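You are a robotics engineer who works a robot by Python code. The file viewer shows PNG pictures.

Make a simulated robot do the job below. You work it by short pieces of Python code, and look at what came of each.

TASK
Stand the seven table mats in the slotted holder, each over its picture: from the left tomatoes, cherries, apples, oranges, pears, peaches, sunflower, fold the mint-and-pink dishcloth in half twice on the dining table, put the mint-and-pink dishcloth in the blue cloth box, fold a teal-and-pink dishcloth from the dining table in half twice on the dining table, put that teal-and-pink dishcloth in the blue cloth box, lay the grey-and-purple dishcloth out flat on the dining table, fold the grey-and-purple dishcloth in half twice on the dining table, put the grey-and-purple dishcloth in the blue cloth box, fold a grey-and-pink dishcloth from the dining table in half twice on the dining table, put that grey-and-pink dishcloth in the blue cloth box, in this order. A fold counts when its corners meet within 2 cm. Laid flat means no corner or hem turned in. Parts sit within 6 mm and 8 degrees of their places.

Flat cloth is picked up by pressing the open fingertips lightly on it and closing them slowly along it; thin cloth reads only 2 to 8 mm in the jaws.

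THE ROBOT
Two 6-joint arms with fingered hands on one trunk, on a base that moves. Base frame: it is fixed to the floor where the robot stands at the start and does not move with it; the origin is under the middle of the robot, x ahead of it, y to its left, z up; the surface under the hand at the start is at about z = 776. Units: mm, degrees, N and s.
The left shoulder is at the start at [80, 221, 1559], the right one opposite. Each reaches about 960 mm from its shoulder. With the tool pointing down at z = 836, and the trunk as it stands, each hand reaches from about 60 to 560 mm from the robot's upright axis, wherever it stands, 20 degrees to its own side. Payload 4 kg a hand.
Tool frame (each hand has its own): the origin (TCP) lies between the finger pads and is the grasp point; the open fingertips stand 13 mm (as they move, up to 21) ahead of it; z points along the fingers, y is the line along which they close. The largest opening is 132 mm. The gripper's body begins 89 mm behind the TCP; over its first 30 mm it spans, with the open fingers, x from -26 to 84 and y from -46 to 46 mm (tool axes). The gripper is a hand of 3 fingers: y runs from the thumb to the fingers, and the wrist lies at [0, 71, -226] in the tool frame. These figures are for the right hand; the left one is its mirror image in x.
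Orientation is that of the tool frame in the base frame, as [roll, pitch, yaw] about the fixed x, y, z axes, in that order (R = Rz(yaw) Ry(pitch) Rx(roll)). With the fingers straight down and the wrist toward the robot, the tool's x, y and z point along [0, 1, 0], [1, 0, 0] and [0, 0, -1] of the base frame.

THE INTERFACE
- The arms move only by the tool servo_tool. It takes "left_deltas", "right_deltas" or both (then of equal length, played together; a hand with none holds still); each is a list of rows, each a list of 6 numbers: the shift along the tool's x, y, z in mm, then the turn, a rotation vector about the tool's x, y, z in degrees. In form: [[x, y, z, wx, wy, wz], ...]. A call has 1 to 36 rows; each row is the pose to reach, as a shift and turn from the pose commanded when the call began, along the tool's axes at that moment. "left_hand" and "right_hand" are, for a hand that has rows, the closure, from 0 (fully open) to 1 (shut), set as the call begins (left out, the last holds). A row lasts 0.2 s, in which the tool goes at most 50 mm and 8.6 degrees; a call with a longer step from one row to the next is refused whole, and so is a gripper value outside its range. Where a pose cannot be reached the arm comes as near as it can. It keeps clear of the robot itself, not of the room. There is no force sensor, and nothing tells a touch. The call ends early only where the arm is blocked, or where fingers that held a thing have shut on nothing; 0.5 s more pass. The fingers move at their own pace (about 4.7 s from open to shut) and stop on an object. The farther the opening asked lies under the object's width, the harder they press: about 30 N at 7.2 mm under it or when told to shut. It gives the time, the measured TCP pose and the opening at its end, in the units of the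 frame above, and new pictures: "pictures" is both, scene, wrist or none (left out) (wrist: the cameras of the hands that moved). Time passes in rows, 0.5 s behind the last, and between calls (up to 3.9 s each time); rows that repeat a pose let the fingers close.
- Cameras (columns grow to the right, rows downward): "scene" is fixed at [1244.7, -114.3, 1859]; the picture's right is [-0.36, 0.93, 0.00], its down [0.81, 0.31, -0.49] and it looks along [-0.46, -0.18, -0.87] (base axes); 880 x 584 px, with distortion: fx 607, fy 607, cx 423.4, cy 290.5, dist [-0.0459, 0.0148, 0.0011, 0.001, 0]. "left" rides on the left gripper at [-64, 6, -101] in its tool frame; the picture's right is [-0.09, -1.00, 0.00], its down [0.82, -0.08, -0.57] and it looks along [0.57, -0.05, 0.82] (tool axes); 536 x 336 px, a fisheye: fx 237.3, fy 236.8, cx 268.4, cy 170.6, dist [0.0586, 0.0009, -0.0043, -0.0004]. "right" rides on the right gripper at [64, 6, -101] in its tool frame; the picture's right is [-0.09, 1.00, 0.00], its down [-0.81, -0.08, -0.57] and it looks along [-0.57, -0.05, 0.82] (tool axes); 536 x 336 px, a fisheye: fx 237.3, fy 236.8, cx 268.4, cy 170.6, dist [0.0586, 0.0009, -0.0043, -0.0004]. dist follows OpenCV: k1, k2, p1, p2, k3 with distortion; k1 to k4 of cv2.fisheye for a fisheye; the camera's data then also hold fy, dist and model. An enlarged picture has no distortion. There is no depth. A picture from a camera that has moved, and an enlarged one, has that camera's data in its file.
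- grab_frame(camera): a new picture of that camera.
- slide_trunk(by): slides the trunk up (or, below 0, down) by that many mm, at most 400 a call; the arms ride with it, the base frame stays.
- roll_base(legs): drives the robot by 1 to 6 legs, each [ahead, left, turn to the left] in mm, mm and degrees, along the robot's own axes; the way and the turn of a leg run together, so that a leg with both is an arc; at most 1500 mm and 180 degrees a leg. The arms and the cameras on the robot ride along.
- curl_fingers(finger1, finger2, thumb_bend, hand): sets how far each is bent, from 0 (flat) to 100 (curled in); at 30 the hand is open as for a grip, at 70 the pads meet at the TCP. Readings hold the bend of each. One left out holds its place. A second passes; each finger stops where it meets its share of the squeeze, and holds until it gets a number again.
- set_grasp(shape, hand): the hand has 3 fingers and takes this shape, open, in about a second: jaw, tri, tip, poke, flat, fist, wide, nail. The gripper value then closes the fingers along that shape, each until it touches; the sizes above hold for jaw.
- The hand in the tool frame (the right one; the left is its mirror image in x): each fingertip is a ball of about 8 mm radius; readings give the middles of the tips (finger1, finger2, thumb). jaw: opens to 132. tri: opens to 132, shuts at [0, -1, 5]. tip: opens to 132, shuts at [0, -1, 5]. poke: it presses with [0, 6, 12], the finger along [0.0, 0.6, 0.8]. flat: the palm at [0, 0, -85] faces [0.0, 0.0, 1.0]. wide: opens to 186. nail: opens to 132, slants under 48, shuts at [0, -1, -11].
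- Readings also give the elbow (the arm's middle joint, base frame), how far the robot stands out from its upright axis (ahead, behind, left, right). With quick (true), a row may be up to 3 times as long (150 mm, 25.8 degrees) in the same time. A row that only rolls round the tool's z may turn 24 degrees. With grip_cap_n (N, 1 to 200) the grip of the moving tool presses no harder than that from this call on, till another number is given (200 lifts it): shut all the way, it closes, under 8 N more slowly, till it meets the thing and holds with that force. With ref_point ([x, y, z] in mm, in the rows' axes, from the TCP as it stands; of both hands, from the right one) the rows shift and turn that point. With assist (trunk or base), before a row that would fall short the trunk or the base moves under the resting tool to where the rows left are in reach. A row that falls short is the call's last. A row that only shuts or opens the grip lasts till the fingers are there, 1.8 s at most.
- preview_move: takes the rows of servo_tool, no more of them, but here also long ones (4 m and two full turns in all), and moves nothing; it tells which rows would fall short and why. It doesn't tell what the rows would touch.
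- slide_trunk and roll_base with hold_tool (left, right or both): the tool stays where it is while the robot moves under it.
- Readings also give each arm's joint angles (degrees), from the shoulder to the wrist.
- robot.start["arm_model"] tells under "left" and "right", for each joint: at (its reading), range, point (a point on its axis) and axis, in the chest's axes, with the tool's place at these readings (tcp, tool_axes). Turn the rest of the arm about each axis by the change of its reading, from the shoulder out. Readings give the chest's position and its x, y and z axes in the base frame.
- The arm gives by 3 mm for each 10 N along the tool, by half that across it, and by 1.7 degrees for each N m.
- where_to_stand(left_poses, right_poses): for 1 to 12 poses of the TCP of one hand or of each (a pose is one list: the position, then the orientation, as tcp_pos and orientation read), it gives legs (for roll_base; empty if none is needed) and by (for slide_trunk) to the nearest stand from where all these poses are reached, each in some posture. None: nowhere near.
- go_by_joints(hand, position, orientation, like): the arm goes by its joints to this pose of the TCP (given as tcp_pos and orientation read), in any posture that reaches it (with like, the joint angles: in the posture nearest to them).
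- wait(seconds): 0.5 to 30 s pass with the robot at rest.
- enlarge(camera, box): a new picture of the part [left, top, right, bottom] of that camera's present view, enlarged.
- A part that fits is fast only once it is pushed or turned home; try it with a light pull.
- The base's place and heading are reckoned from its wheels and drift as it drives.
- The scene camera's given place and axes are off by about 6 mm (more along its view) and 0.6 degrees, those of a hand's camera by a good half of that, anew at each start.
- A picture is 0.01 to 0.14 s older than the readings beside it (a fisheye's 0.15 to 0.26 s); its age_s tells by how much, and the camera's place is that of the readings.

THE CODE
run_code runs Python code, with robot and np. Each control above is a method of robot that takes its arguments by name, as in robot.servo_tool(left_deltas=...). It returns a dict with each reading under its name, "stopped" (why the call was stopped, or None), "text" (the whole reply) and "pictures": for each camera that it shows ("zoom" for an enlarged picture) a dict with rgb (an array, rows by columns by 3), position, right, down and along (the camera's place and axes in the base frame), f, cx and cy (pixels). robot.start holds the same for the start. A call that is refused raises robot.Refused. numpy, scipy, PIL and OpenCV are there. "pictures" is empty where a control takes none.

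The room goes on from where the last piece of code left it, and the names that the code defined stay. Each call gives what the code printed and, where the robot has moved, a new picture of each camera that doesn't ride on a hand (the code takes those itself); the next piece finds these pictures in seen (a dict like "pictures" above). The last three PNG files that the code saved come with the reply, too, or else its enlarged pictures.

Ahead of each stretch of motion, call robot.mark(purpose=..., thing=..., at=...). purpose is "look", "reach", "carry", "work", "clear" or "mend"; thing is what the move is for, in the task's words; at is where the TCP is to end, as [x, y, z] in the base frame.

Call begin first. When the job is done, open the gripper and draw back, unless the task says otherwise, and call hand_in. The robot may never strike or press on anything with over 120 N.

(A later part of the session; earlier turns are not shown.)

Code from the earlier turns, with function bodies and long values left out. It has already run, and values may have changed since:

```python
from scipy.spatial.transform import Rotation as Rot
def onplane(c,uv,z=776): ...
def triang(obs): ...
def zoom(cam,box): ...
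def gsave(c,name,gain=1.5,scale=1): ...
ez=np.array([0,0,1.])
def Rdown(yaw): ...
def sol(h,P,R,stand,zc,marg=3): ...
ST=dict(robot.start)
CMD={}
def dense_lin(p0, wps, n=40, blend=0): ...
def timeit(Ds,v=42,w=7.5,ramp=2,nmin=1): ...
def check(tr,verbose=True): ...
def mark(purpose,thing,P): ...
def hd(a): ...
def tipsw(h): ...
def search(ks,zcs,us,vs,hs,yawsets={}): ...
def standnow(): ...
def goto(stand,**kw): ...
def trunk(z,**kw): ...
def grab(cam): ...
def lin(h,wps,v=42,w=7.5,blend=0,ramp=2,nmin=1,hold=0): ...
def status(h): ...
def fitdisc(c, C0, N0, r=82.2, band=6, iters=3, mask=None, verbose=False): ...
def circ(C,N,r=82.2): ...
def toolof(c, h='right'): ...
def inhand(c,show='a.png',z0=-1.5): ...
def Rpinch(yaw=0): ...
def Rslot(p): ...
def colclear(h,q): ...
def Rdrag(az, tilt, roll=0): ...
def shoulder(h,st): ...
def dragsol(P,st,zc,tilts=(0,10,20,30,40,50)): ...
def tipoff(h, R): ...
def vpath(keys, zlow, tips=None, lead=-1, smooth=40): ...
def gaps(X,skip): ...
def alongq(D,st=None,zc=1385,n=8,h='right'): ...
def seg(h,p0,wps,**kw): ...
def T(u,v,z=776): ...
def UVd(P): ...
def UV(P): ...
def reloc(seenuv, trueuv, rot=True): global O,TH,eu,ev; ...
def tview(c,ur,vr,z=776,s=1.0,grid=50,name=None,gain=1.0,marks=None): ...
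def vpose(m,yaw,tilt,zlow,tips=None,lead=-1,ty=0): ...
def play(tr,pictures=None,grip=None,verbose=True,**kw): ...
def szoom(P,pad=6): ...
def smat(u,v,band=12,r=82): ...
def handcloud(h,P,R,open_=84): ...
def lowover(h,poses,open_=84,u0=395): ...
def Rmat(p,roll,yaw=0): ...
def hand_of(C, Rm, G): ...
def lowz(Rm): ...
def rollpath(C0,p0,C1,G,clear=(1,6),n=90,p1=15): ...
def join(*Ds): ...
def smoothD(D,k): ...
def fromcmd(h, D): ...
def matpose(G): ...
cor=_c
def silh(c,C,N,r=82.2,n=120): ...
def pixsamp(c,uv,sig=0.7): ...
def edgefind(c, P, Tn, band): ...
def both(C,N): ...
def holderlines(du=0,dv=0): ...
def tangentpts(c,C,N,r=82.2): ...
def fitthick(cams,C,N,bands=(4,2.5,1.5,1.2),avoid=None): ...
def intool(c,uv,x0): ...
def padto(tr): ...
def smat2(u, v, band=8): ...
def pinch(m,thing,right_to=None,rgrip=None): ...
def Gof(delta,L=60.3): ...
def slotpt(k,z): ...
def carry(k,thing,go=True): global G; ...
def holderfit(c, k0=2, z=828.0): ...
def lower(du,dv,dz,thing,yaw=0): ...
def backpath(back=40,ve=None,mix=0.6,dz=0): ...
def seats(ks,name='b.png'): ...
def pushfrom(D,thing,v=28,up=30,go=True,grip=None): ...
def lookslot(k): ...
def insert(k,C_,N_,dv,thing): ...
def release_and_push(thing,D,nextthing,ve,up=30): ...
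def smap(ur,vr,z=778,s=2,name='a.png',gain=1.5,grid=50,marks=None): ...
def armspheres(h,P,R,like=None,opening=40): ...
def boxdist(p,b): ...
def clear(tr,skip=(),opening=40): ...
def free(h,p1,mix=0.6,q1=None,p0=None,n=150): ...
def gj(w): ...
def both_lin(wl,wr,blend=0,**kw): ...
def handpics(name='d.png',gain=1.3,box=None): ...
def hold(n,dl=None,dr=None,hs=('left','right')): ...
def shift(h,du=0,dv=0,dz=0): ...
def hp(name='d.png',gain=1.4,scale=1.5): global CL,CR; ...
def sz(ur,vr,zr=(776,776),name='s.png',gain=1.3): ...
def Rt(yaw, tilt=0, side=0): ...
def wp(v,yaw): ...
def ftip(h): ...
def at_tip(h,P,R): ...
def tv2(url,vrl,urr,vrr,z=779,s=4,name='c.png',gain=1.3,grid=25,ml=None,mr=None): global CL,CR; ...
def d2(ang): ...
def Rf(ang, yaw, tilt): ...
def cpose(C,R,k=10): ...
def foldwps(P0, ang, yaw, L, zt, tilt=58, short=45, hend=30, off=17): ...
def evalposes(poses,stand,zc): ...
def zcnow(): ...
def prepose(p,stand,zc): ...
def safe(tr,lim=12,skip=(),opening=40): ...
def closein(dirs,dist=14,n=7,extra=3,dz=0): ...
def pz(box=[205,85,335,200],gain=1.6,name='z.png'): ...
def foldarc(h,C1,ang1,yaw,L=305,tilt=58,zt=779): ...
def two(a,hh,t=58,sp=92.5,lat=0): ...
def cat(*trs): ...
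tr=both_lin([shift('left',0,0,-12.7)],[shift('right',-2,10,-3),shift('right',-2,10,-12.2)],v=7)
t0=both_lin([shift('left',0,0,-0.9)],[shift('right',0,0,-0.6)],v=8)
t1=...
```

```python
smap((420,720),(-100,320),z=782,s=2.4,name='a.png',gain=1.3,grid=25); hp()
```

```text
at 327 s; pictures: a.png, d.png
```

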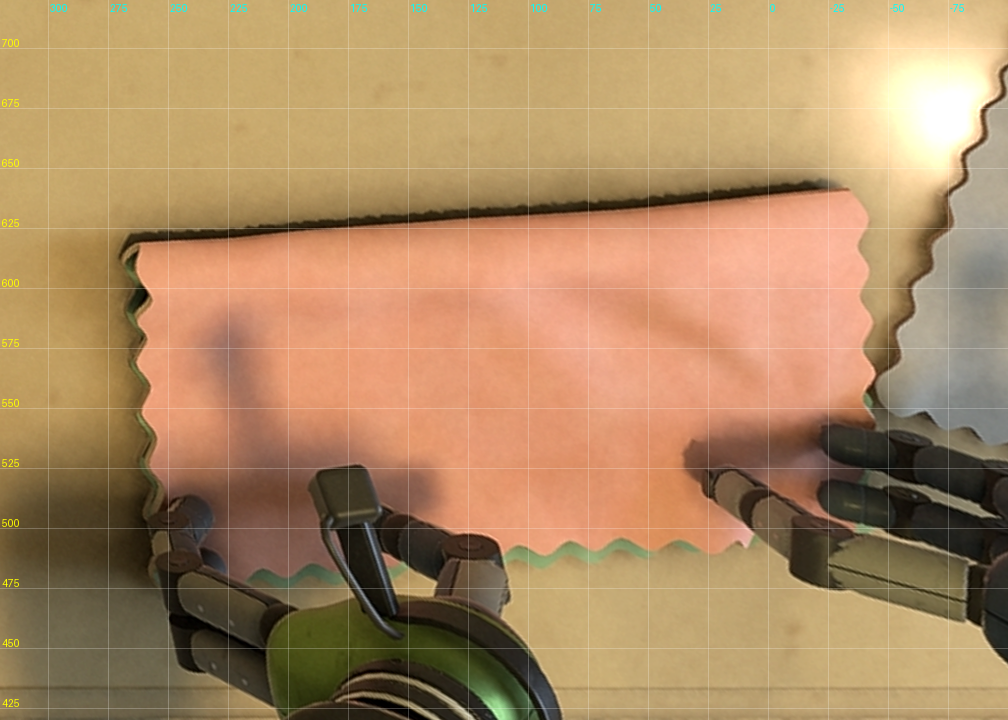

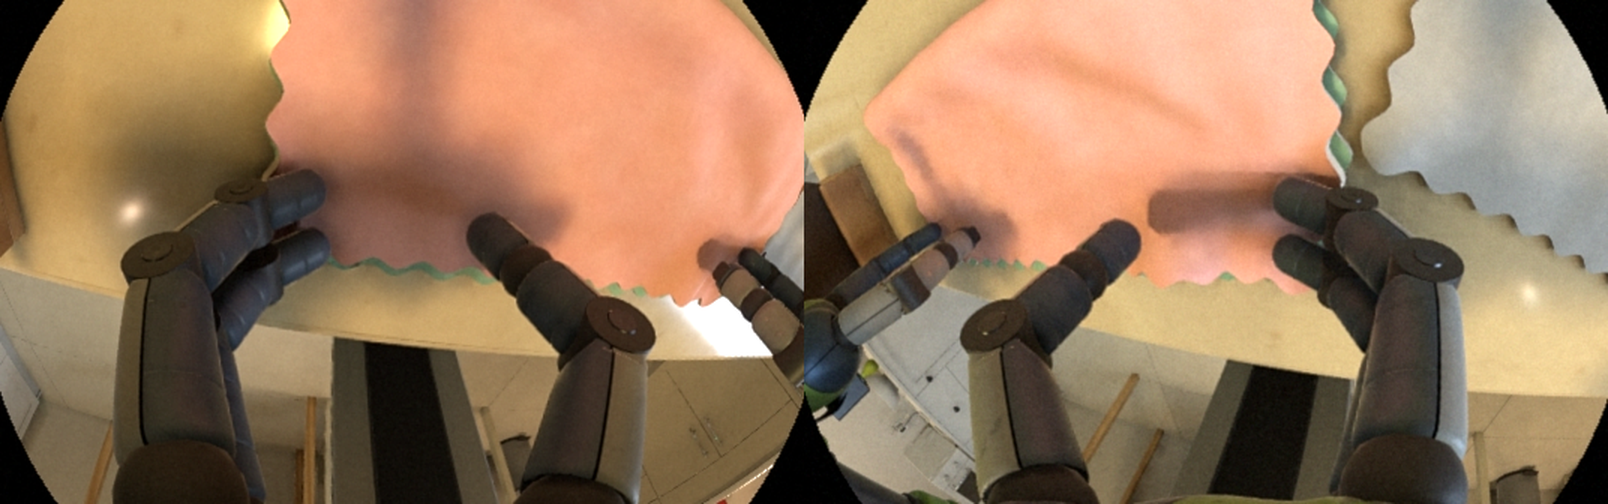

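```python
ang=4.5; A=d2(ang); B=d2(ang+90)
C2=T(556,108,781)
pr=(C2+55*ez,Rf(ang,-90,0)); pl=(T(440,285,1010),Rf(ang,90,18))
Dl=dense_lin(CMD['left'],[shift('left',0,0,30),(T(470,240,930),Rf(ang,90,8)),pl],blend=30)
Dr=dense_lin(CMD['right'],[shift('right',0,0,28),pr],blend=24)
tr=padto({**timeit({'left':Dl},v=40),**timeit({'right':Dr},v=22)})
check(tr)
if safe(tr,opening=60):
    mark('reach','mint-and-pink dishcloth',pr[0]); play(tr,grip={'right':gj(62)})
```

```text
left row 5 limit [   6.6  -11.8  143.6   48.1 -116.3  103.2]
left row 6 limit [  10.6  -11.7  147.6   51.  -119.   102.5]
left row 7 limit [  12.8  -11.5  149.4   52.7 -120.5  102.3]
left 8 rows; q end [  12.8  -11.5  149.4   52.7 -120.5  102.3] min [  -1.9  -11.8  109.6   44.4 -120.5  102.3] max [ 12.8  -8.  149.4  52.7 -93.5 105.2] maxstep 7.8 elbow/wrist end [ 124.6  258.9  995.5  364.9  349.8 1224.4] low z [ 994.  1026.5]
right 8 rows; q end [-22.8   3.2 103.5  35.4 -86.9 120.5] min [-22.8 -12.1 103.5  35.4 -87.4  99.5] max [  3.4   3.2 111.9  59.5 -85.6 120.5] maxstep 5.6 elbow/wrist end [ 270.6 -135.5  998.8  561.7   36.9 1061.4] low z [994.1 999.5]
unreachable left [452.3 266.5 977.2]
clear: {'col left': 43, 'mats left': 31, 'table left': 49, 'col right': 43, 'table right': 36}
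at 327 s; pictures: none, as the robot has not moved
```

```python
for u,v,z,yaw,t in [(470,290,880,90,15),(470,290,900,70,20),(480,290,930,70,30),(500,300,980,70,40),(480,280,900,60,25)]:
    p=(T(u,v,z),Rf(ang,yaw,t)); q=sol('left',*p,standnow(),zcnow(),marg=0)
    print((u,v,z,yaw,t),None if q is None else (np.round(q),round(colclear('left',q))))
    clear({'left':[p]})
```

```text
(470, 290, 880, 90, 15) (array([  11.,  -16.,  129.,   44., -105.,   85.]), 23)
clear: {'col left': 21, 'mats left': 24, 'col right': 43, 'table right': 31}
(470, 290, 900, 70, 20) None
clear: {'col left': 29, 'mats left': 26, 'col right': 43, 'table right': 31}
(480, 290, 930, 70, 30) (array([  11.,  -18.,  137.,   43., -111.,   64.]), 17)
clear: {'col left': 15, 'mats left': 28, 'col right': 43, 'table right': 31}
(500, 300, 980, 70, 40) (array([  14.,  -17.,  142.,   45., -109.,   60.]), 16)
clear: {'col left': 15, 'mats left': 36, 'col right': 43, 'table right': 31}
(480, 280, 900, 60, 25) None
clear: {'col left': 30, 'mats left': 39, 'col right': 43, 'table right': 31}
at 327 s; pictures: none, as the robot has not moved
```

```python
pl=(T(490,240,872),Rf(ang,90,6))
Dl=dense_lin(CMD['left'],[shift('left',0,0,30),pl],blend=20)
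tr=padto({**timeit({'left':Dl},v=25),**timeit({'right':Dr},v=22)})
check(tr)
if safe(tr,opening=60):
    mark('reach','mint-and-pink dishcloth',pr[0]); play(tr,grip={'right':gj(62)})
```

```text
left 8 rows; q end [  -1.    -9.7  123.1   42.1 -104.6   99.7] min [  -1.9   -9.7  108.7   42.1 -104.6   99.7] max [ -1.   -8.  123.1  46.9 -92.7 103.5] maxstep 4.1 elbow/wrist end [ 134.6  269.2  994.5  460.9  308.4 1096.3] low z [ 994.  1020.3]
right 8 rows; q end [-22.8   3.2 103.5  35.4 -86.9 120.5] min [-22.8 -12.1 103.5  35.4 -87.4  99.5] max [  3.4   3.2 111.9  59.5 -85.6 120.5] maxstep 5.6 elbow/wrist end [ 270.6 -135.5  998.8  561.7   36.9 1061.4] low z [994.1 999.5]
clear: {'col left': 57, 'mats left': 27, 'table left': 43, 'col right': 43, 'table right': 36, 'arms': 43}
left at [490.7 239.7 871.4] err [ 0.7 -0.3 -0.6] ang [-0.1  0.2 -0.1] w 48.0 t 329.5
right at [556.5 108.3 835. ] err [ 0.5  0.3 -1. ] ang [-0.1  0.   0. ] w 62.4 t 329.5
at 330 s; pictures: scene
```

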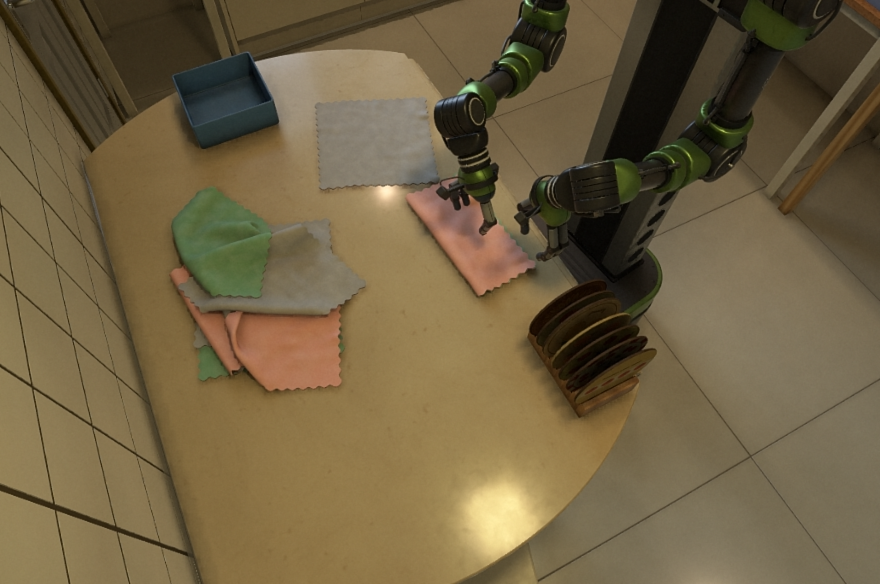

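```python
smap((440,680),(-80,300),z=781,s=2.8,name='a.png',gain=1.3,grid=25)
CR=grab('right'); tview(CR,(440,680),(-80,300),z=781,s=2.8,name='b.png',gain=1.3,grid=25,marks=UV(tipsw('right'))); status('right')
```

```text
right tips [[12.2, 39.3, 5.4], [-12.2, 39.8, 5.3], [-0.2, -40.0, 3.2]] low z [821.7 821.8 822.7] bend [51.0, 51.0, 51.0]
at 330 s; pictures: a.png, b.png
```

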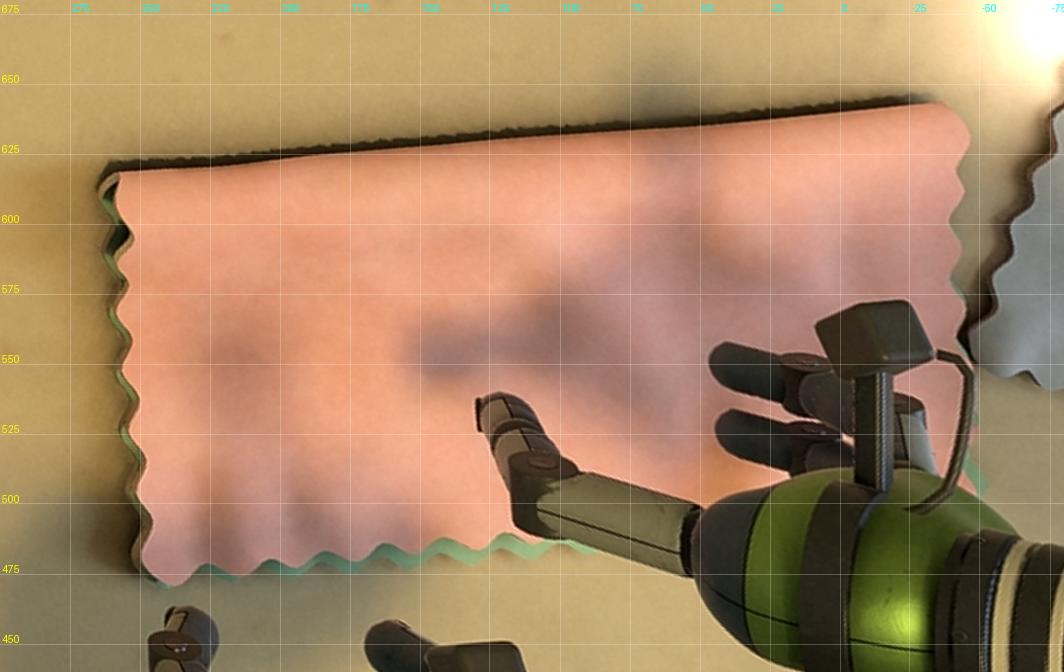

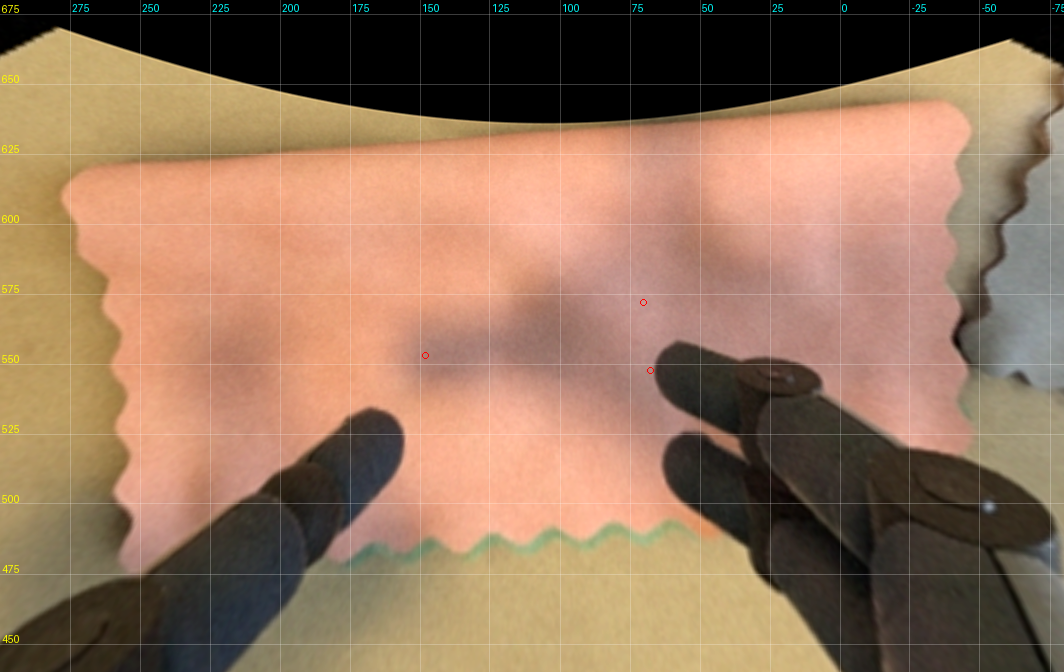

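```python
C2=T(553,110.3,781); R=Rf(ang,-90,0)
mark('reach','mint-and-pink dishcloth',C2+13*ez)
play(lin('right',[(C2+13.0*ez,R)],v=14)); status('right')
mark('work','mint-and-pink dishcloth',C2+13*ez)
play(hold(10,hs=('right',)),grip={'right':1},grip_cap_n=7); status('right')
```

```text
right at [554.  110.6 794. ] err [1.  0.3 0. ] ang [-0.1 -0.   0. ] w 62.4 t 331.0
right tips [[12.2, 39.3, 5.4], [-12.2, 39.8, 5.3], [-0.2, -40.0, 3.2]] low z [780.7 780.8 781.7] bend [51.0, 51.0, 51.0]
right at [554.  110.6 794.7] err [1.  0.3 0.7] ang [-0.   0.1  0. ] w 0.7 t 336.0
right tips [[12.3, 10.4, 6.3], [-11.9, 10.7, 7.0], [-0.4, -9.8, 4.9]] low z [780.4 779.7 780.8] bend [68.0, 68.0, 70.0]
at 336 s; pictures: scene
```

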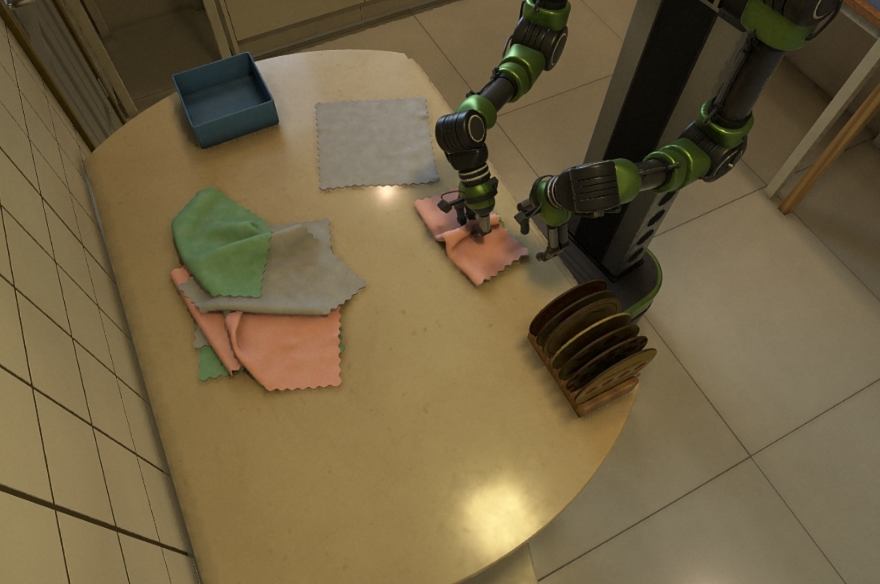

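```python
smap((440,680),(-80,300),z=781,s=2.8,name='a.png',gain=1.3,grid=25); hp(); status('right'); print(ST['right_gripper_width'])
```

```text
right tips [[12.3, 10.4, 6.3], [-11.9, 10.7, 7.0], [-0.4, -9.8, 4.9]] low z [780.4 779.7 780.8] bend [68.0, 68.0, 70.0]
0.7
at 336 s; pictures: a.png, d.png
```

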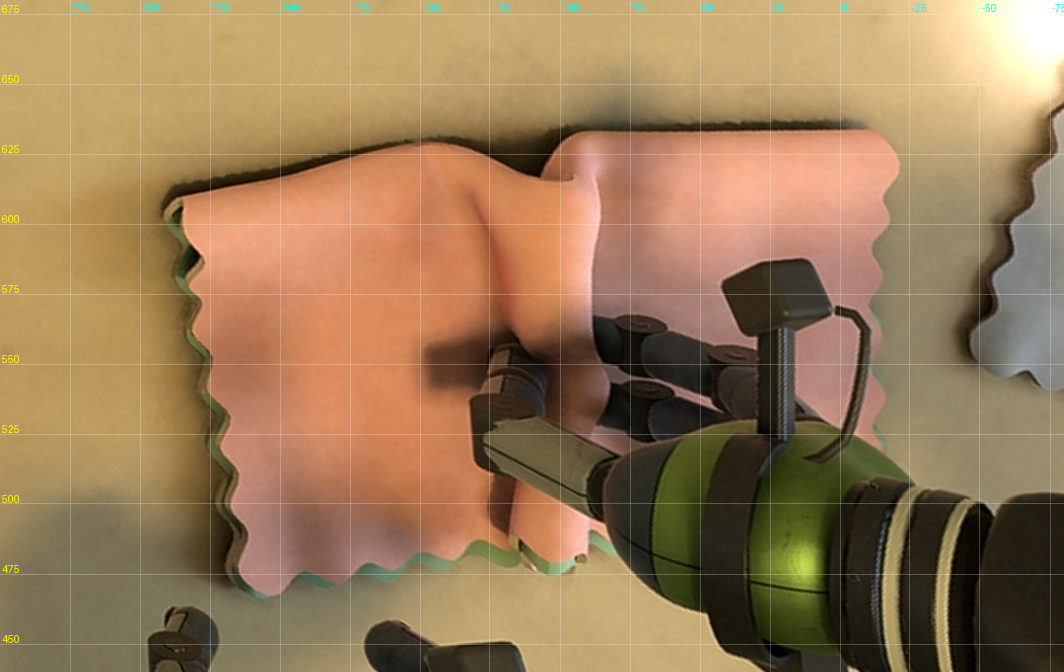

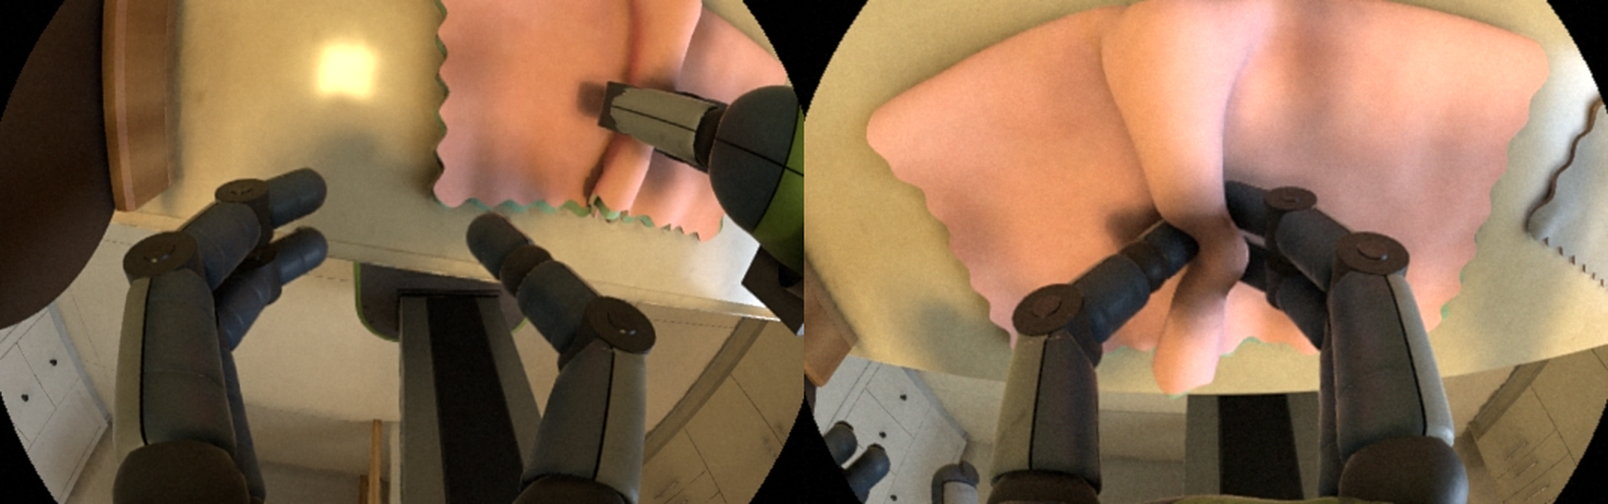

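```python
tr=lin('right',[(T(555,110,890),R),(T(600,130,945),R),(T(640,165,948),R)],blend=40,v=24,ramp=3)
check(tr)
if safe(tr):
    mark('work','mint-and-pink dishcloth',tr['right'][-1][0]); play(tr,grip={'right':1},grip_cap_n=15); status('right')
```

```text
right 12 rows; q end [-23.5  22.9  96.   35.4 -96.5 128.1] min [-23.5   2.2  96.   35.3 -98.4 117.4] max [-22.6  22.9 109.2  35.9 -81.9 128.8] maxstep 3.6 elbow/wrist end [ 374.6  -71.  1040.5  645.6   94.1 1173.3] low z [ 997.8 1025.3]
clear: {'col left': 57, 'table right': 44, 'arms': 47}
right at [640.4 165.1 947.3] err [ 0.4  0.1 -0.7] ang [-0.2 -0.   0. ] w 0.7 t 338.9
right tips [[12.3, 10.4, 6.3], [-12.0, 10.4, 5.4], [-0.5, -8.8, 4.0]] low z [933.  933.9 934.3] bend [69.0, 69.0, 70.0]
at 339 s; pictures: scene
```

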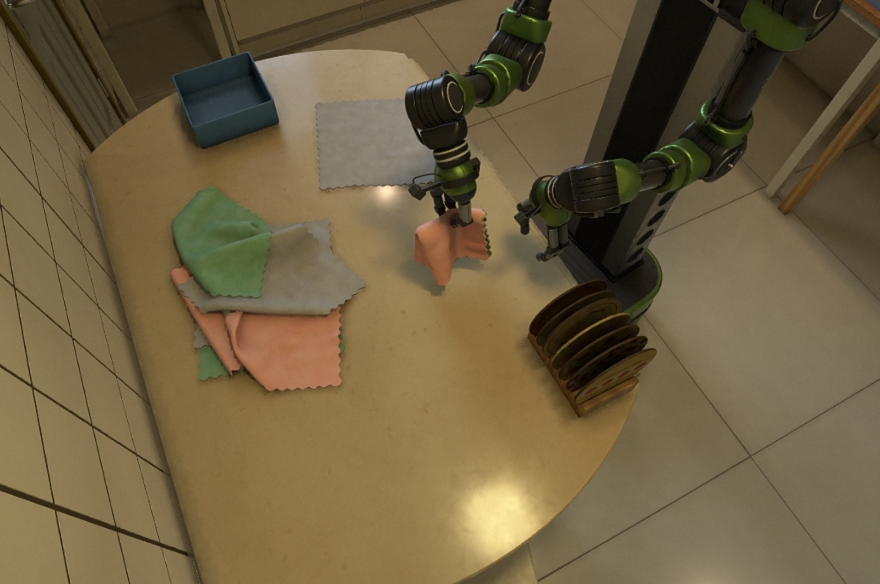

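```python
sz((520,760),(100,230),(776,960),'s.png',1.4); hp()
```

```text
at 341 s; pictures: s.png, d.png
```

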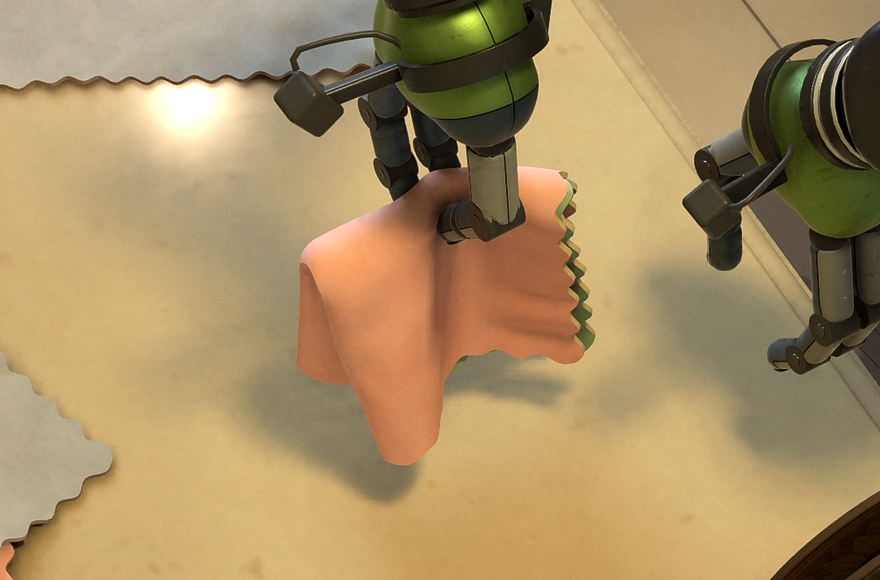

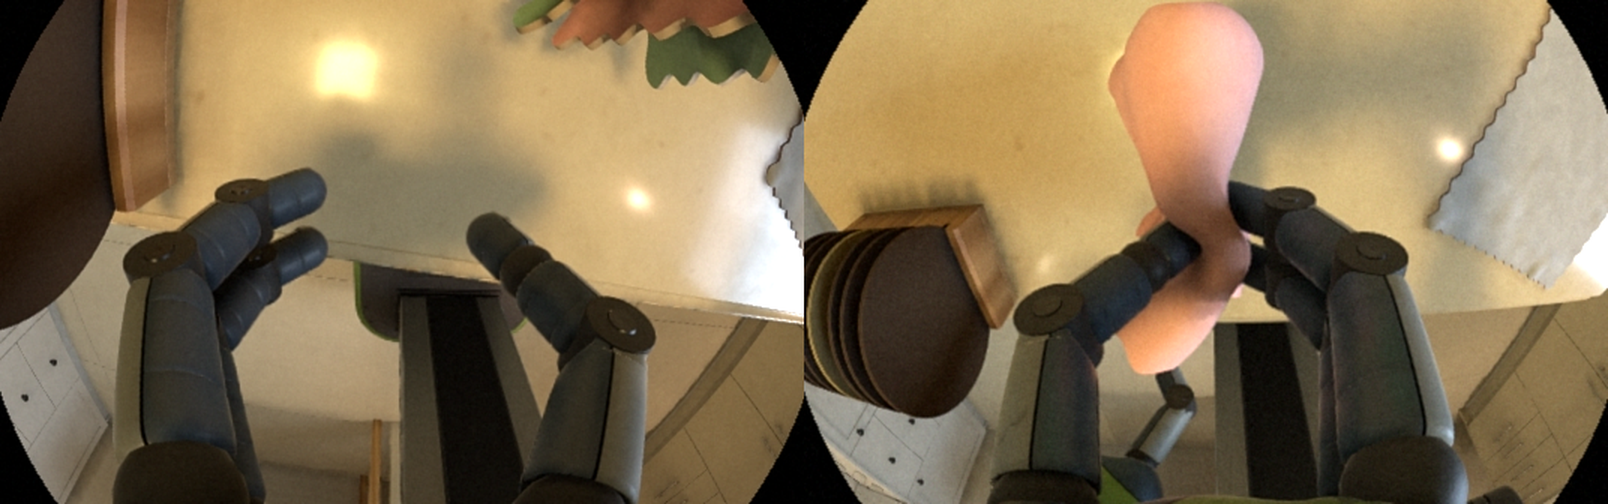

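```python
def Rs(ang,yaw,side): return Rot.from_rotvec(np.radians(side)*d2(ang)).as_matrix()@Rdown(ang+yaw)
P0=CMD['right'][0].copy(); P0[2]=0
def st(b,z,s): return (P0-b*B+z*ez,Rs(ang,-90,s))
wps=[st(12,932,10),st(45,915,22),st(85,892,25),st(150,835,22),st(185,800,10)]
tr=lin('right',wps,blend=30,v=20,w=5,ramp=3)
check(tr)
if safe(tr):
    mark('work','mint-and-pink dishcloth',tr['right'][-1][0]); play(tr); status('right')
```

```text
right 17 rows; q end [  3.1   9.5  87.1  50.4 -93.9  95.2] min [-22.9   9.5  87.1  36.6 -95.9  95.2] max [  3.6  22.2  98.1  64.  -89.1 127.7] maxstep 5.4 elbow/wrist end [ 320.2 -156.5 1007.5  663.  -128.1 1009.9] low z [1007.5 1009.9]
clear: {'col left': 56, 'table right': 36}
right at [655.  -19.8 799.3] err [ 0.5 -0.4 -0.7] ang [ 0.   0.2 -0. ] w 0.7 t 344.4
right tips [[10.9, 9.0, 4.8], [-12.0, 10.4, 5.4], [-0.5, -8.8, 4.0]] low z [785.  784.1 787.9] bend [69.0, 69.0, 70.0]
at 344 s; pictures: scene
```

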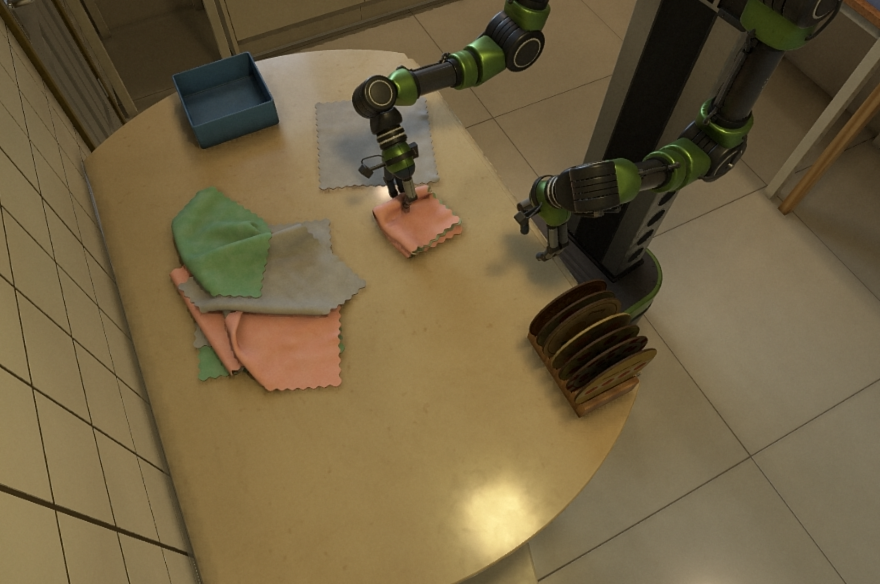

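```python
smap((520,760),(-80,200),z=783,s=3.2,name='a.png',gain=1.3,grid=25); hp()
```

```text
at 344 s; pictures: a.png, d.png
```

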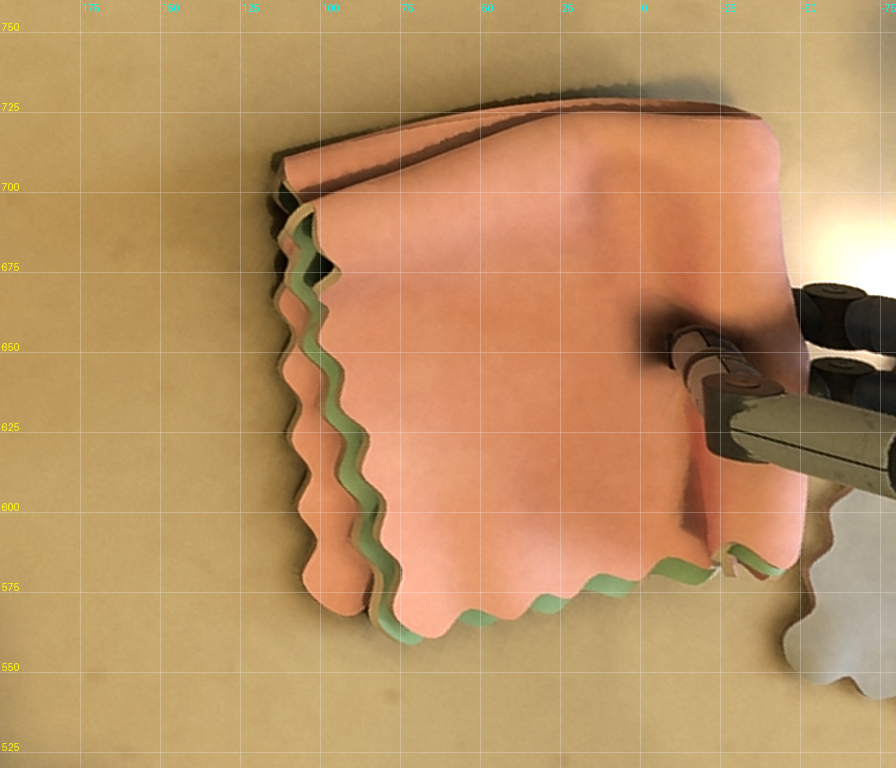

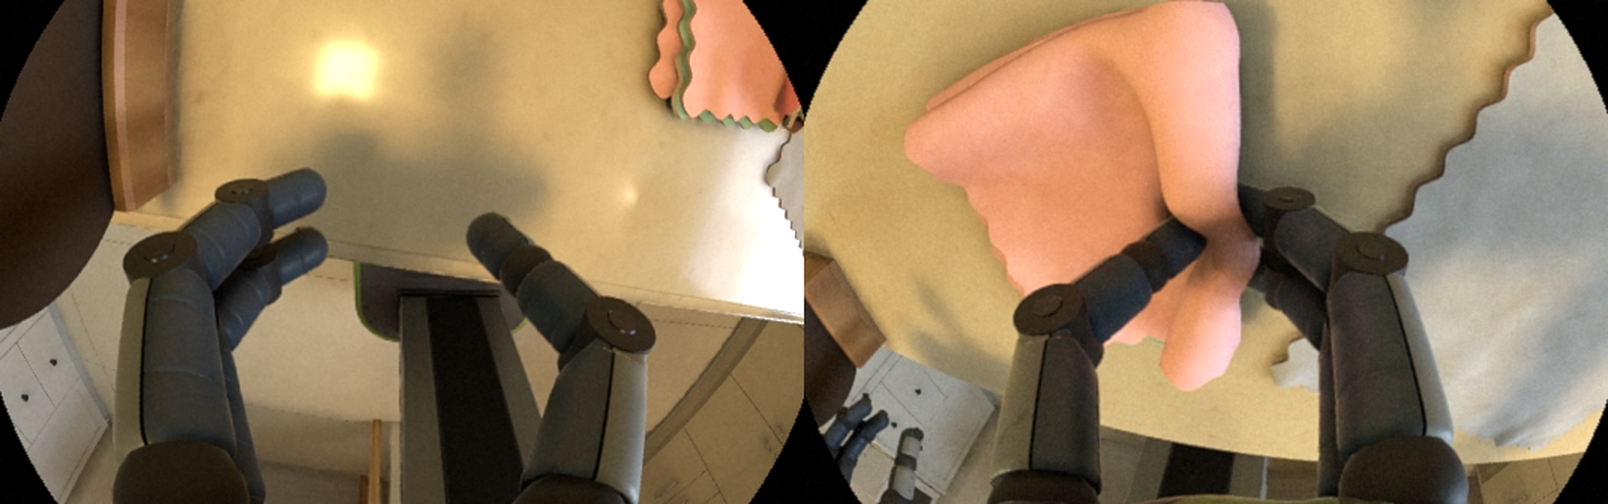

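```python
c=smap((545,625),(45,125),z=781,s=9,name='a.png',gain=1.3,grid=10)
z=zoom('left',[400,20,536,120]); gsave(z,'z.png',1.5,1.5)
```

```text
at 344 s; pictures: a.png, z.png
```

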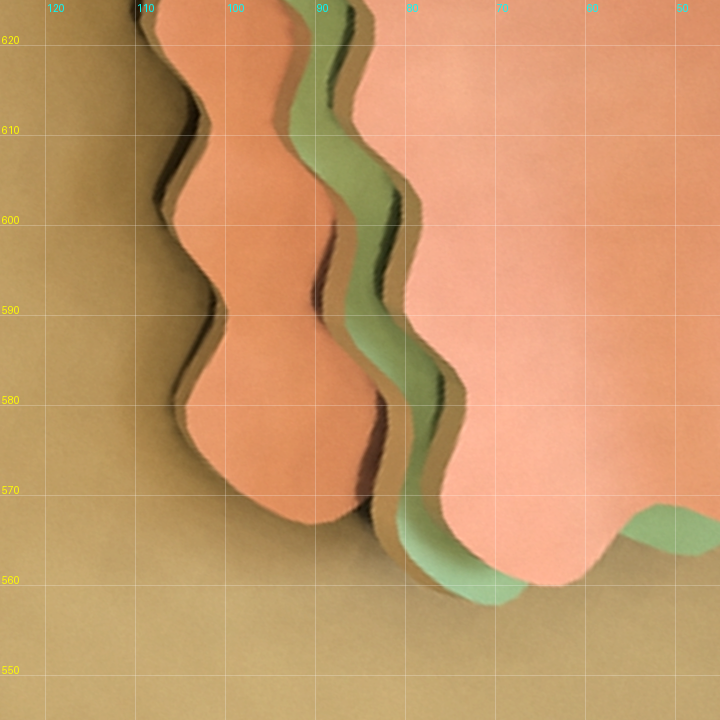

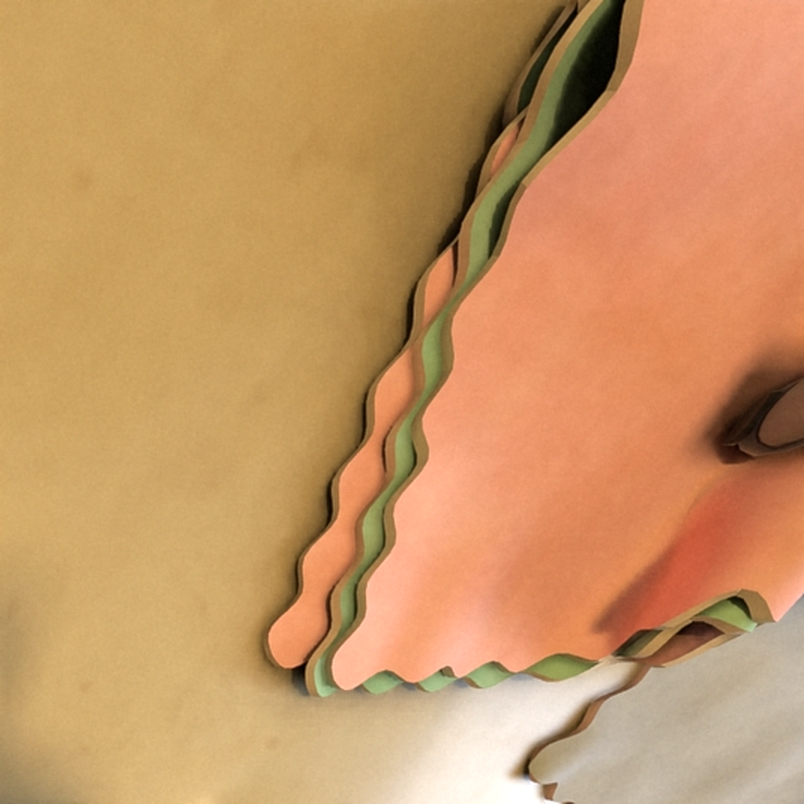

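```python
R=Rf(ang,-90,0)
tr=lin('right',[(T(650,30,870),Rs(ang,-90,4)),(T(645,105,945),R),(T(645,115,952),R)],blend=30,v=26,ramp=3)
if safe(tr):
    mark('mend','mint-and-pink dishcloth',tr['right'][-1][0]); play(tr)
```

```text
clear: {'col left': 56, 'table right': 42}
right at [645.9 115.1 951.3] err [ 0.9  0.1 -0.7] ang [ 0.   0.2 -0. ] w 0.7 t 347.0
at 347 s; pictures: scene
```

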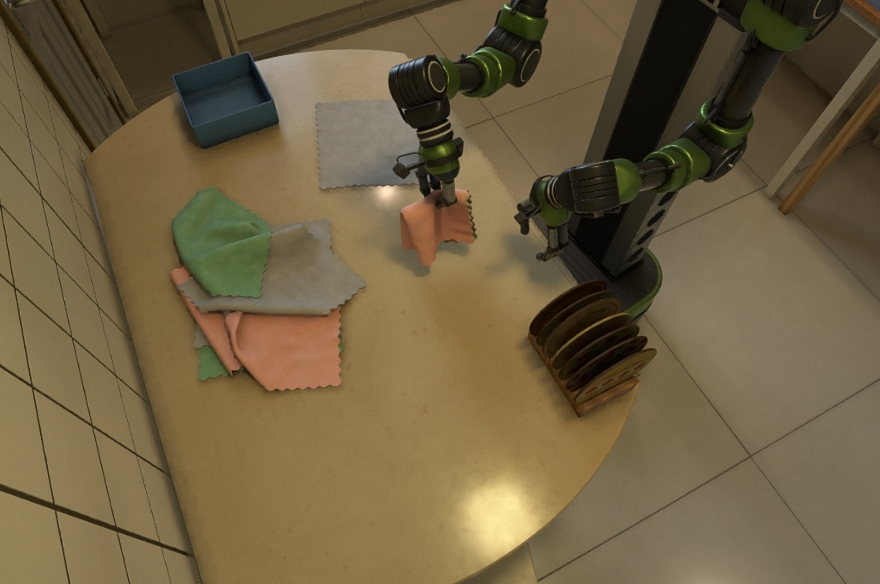

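```python
SZ=sz((540,750),(60,180),(776,940),'s.png',1.4); hp()
z=zoom('left',[330,0,536,110]); gsave(z,'z.png',1.5,1.5)
```

```text
at 348 s; pictures: s.png, d.png, z.png
```

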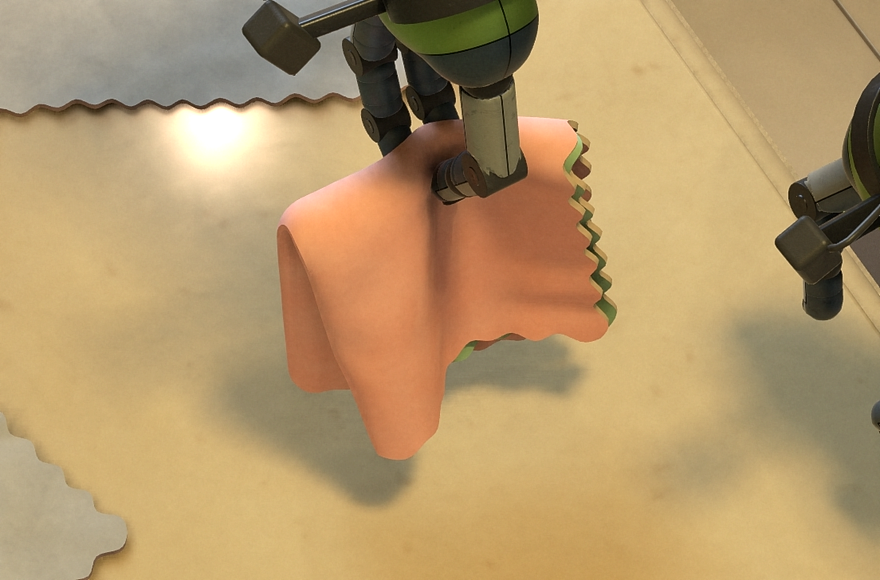

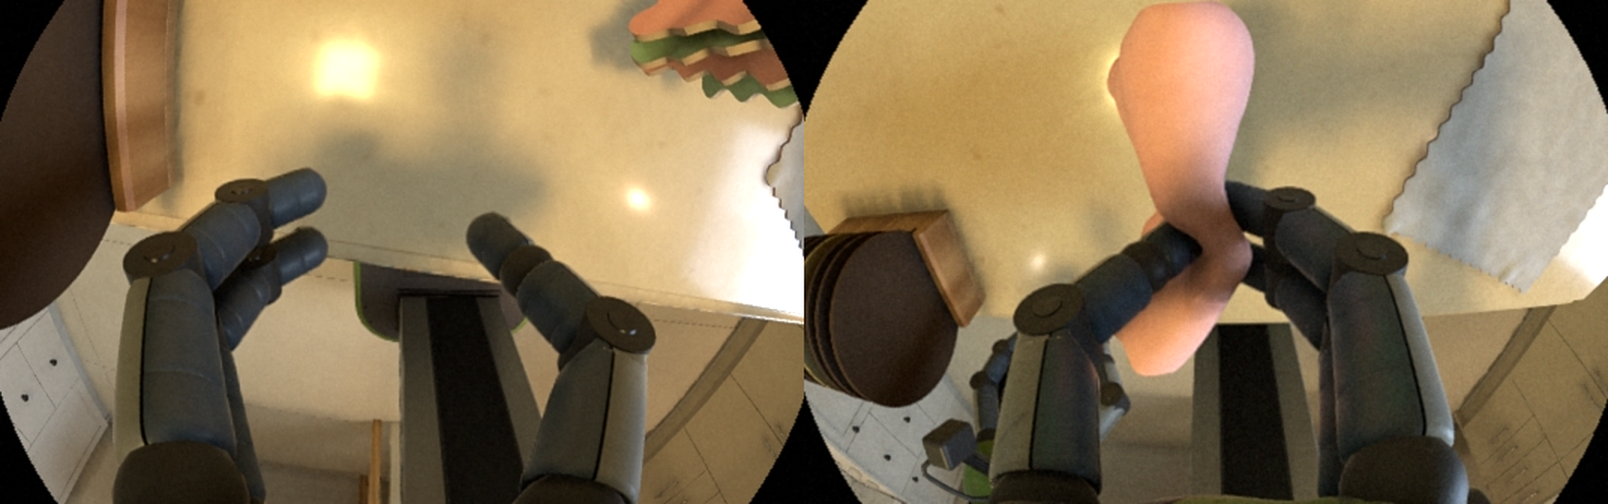

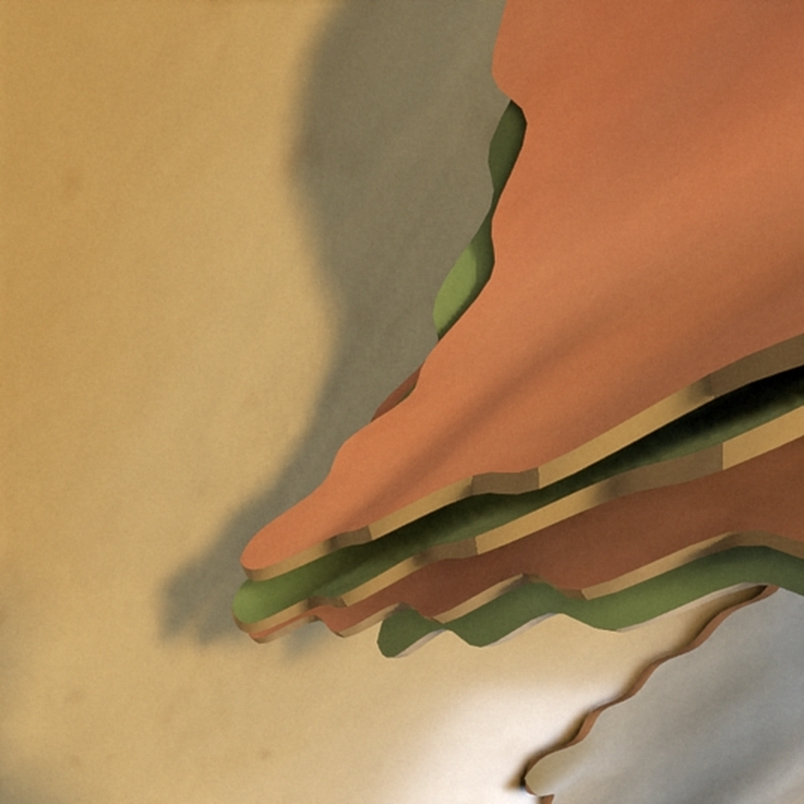

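```python
zr_=zoom('right',[185,0,320,130]); gsave(zr_,'z.png',1.3,1.5); ZR=cor(zr_,'right')
SZ=sz((600,740),(90,190),(776,940),'s.png',1.4)
```

```text
at 348 s; pictures: z.png, s.png
```

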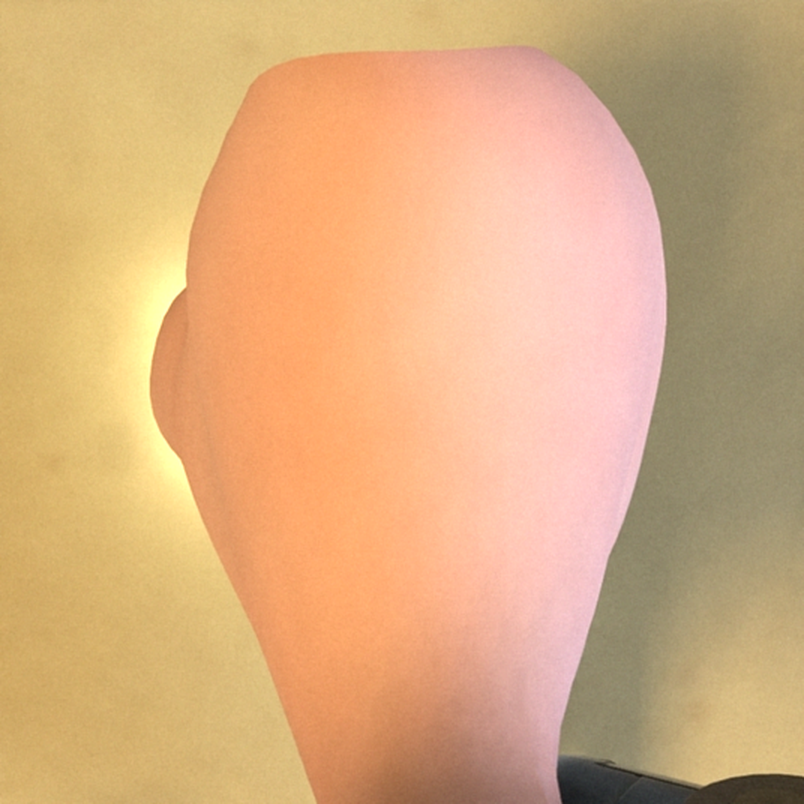

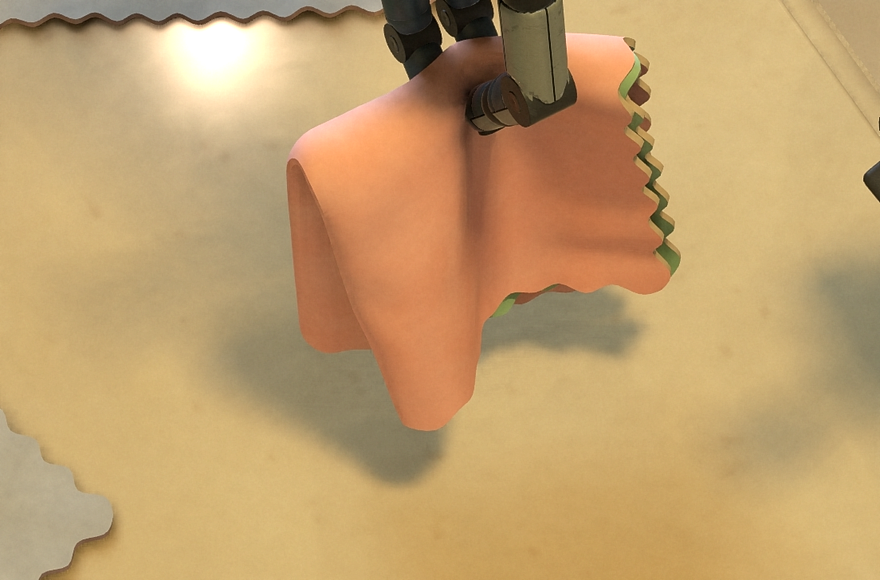

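```python
P,res=triang([(SZ,np.array([[428.,430]])),(ZR,np.array([[150/1.5,385/1.5]]))]); print(UV(P),res)
for px in [(428,430),(400,412),(473,392),(320,348),(655,285),(485,325)]:
    print(px,[tuple(np.round(UV(onplane(SZ,np.array([px],float),z)).ravel()[:2])) for z in (790,805,820)])
print(UV(CMD['right'][0]))
```

```text
[689.  177.1 830.4] [np.float64(3.5791478391183484), np.float64(3.579147839118087)]
(428, 430) [(np.float64(681.0), np.float64(154.0)), (np.float64(685.0), np.float64(162.0)), (np.float64(690.0), np.float64(171.0))]
(400, 412) [(np.float64(687.0), np.float64(141.0)), (np.float64(692.0), np.float64(150.0)), (np.float64(696.0), np.float64(158.0))]
(473, 392) [(np.float64(656.0), np.float64(146.0)), (np.float64(661.0), np.float64(154.0)), (np.float64(665.0), np.float64(163.0))]
(320, 348) [(np.float64(703.0), np.float64(98.0)), (np.float64(707.0), np.float64(107.0)), (np.float64(711.0), np.float64(116.0))]
(655, 285) [(np.float64(562.0), np.float64(132.0)), (np.float64(568.0), np.float64(141.0)), (np.float64(574.0), np.float64(149.0))]
(485, 325) [(np.float64(636.0), np.float64(118.0)), (np.float64(641.0), np.float64(127.0)), (np.float64(646.0), np.float64(136.0))]
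[645. 115. 952.]
at 348 s; pictures: none, as the robot has not moved
```

```python
R=Rf(ang,-90,0)
tr=lin('right',[(T(645,100,930),R),(T(645,108,918),R),(T(643,140,900),R),(T(643,140,880),R)],blend=8,v=9,ramp=2)
if safe(tr):
    mark('mend','mint-and-pink dishcloth',T(643,125,795)); play(tr)
```

```text
clear: {'col left': 56}
right at [643.3 140.1 879.1] err [ 0.3  0.1 -0.9] ang [ 0.1  0.1 -0. ] w 0.7 t 351.3
at 351 s; pictures: scene
```

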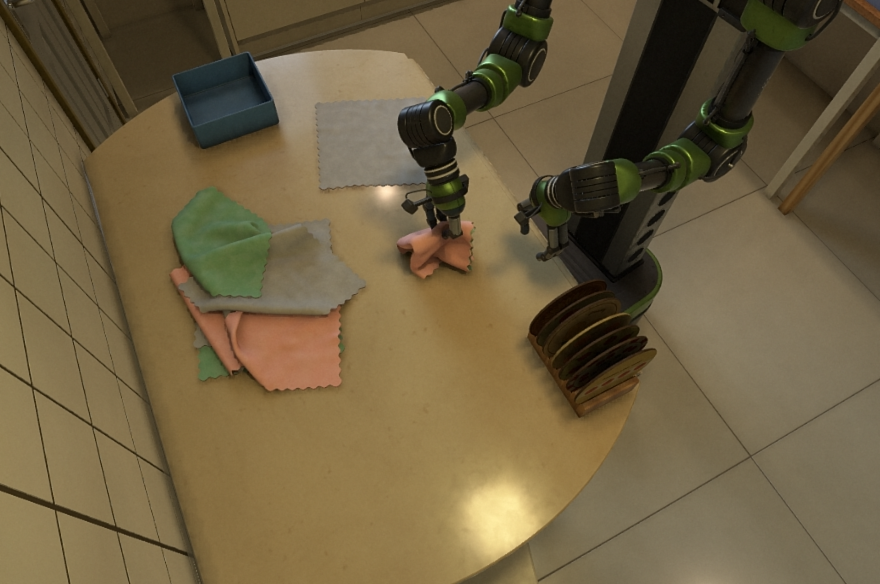

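```python
SZ=sz((540,750),(40,220),(776,880),'s.png',1.4); hp()
z=zoom('left',[300,0,536,130]); gsave(z,'z.png',1.5,1.5)
```

```text
at 351 s; pictures: s.png, d.png, z.png
```

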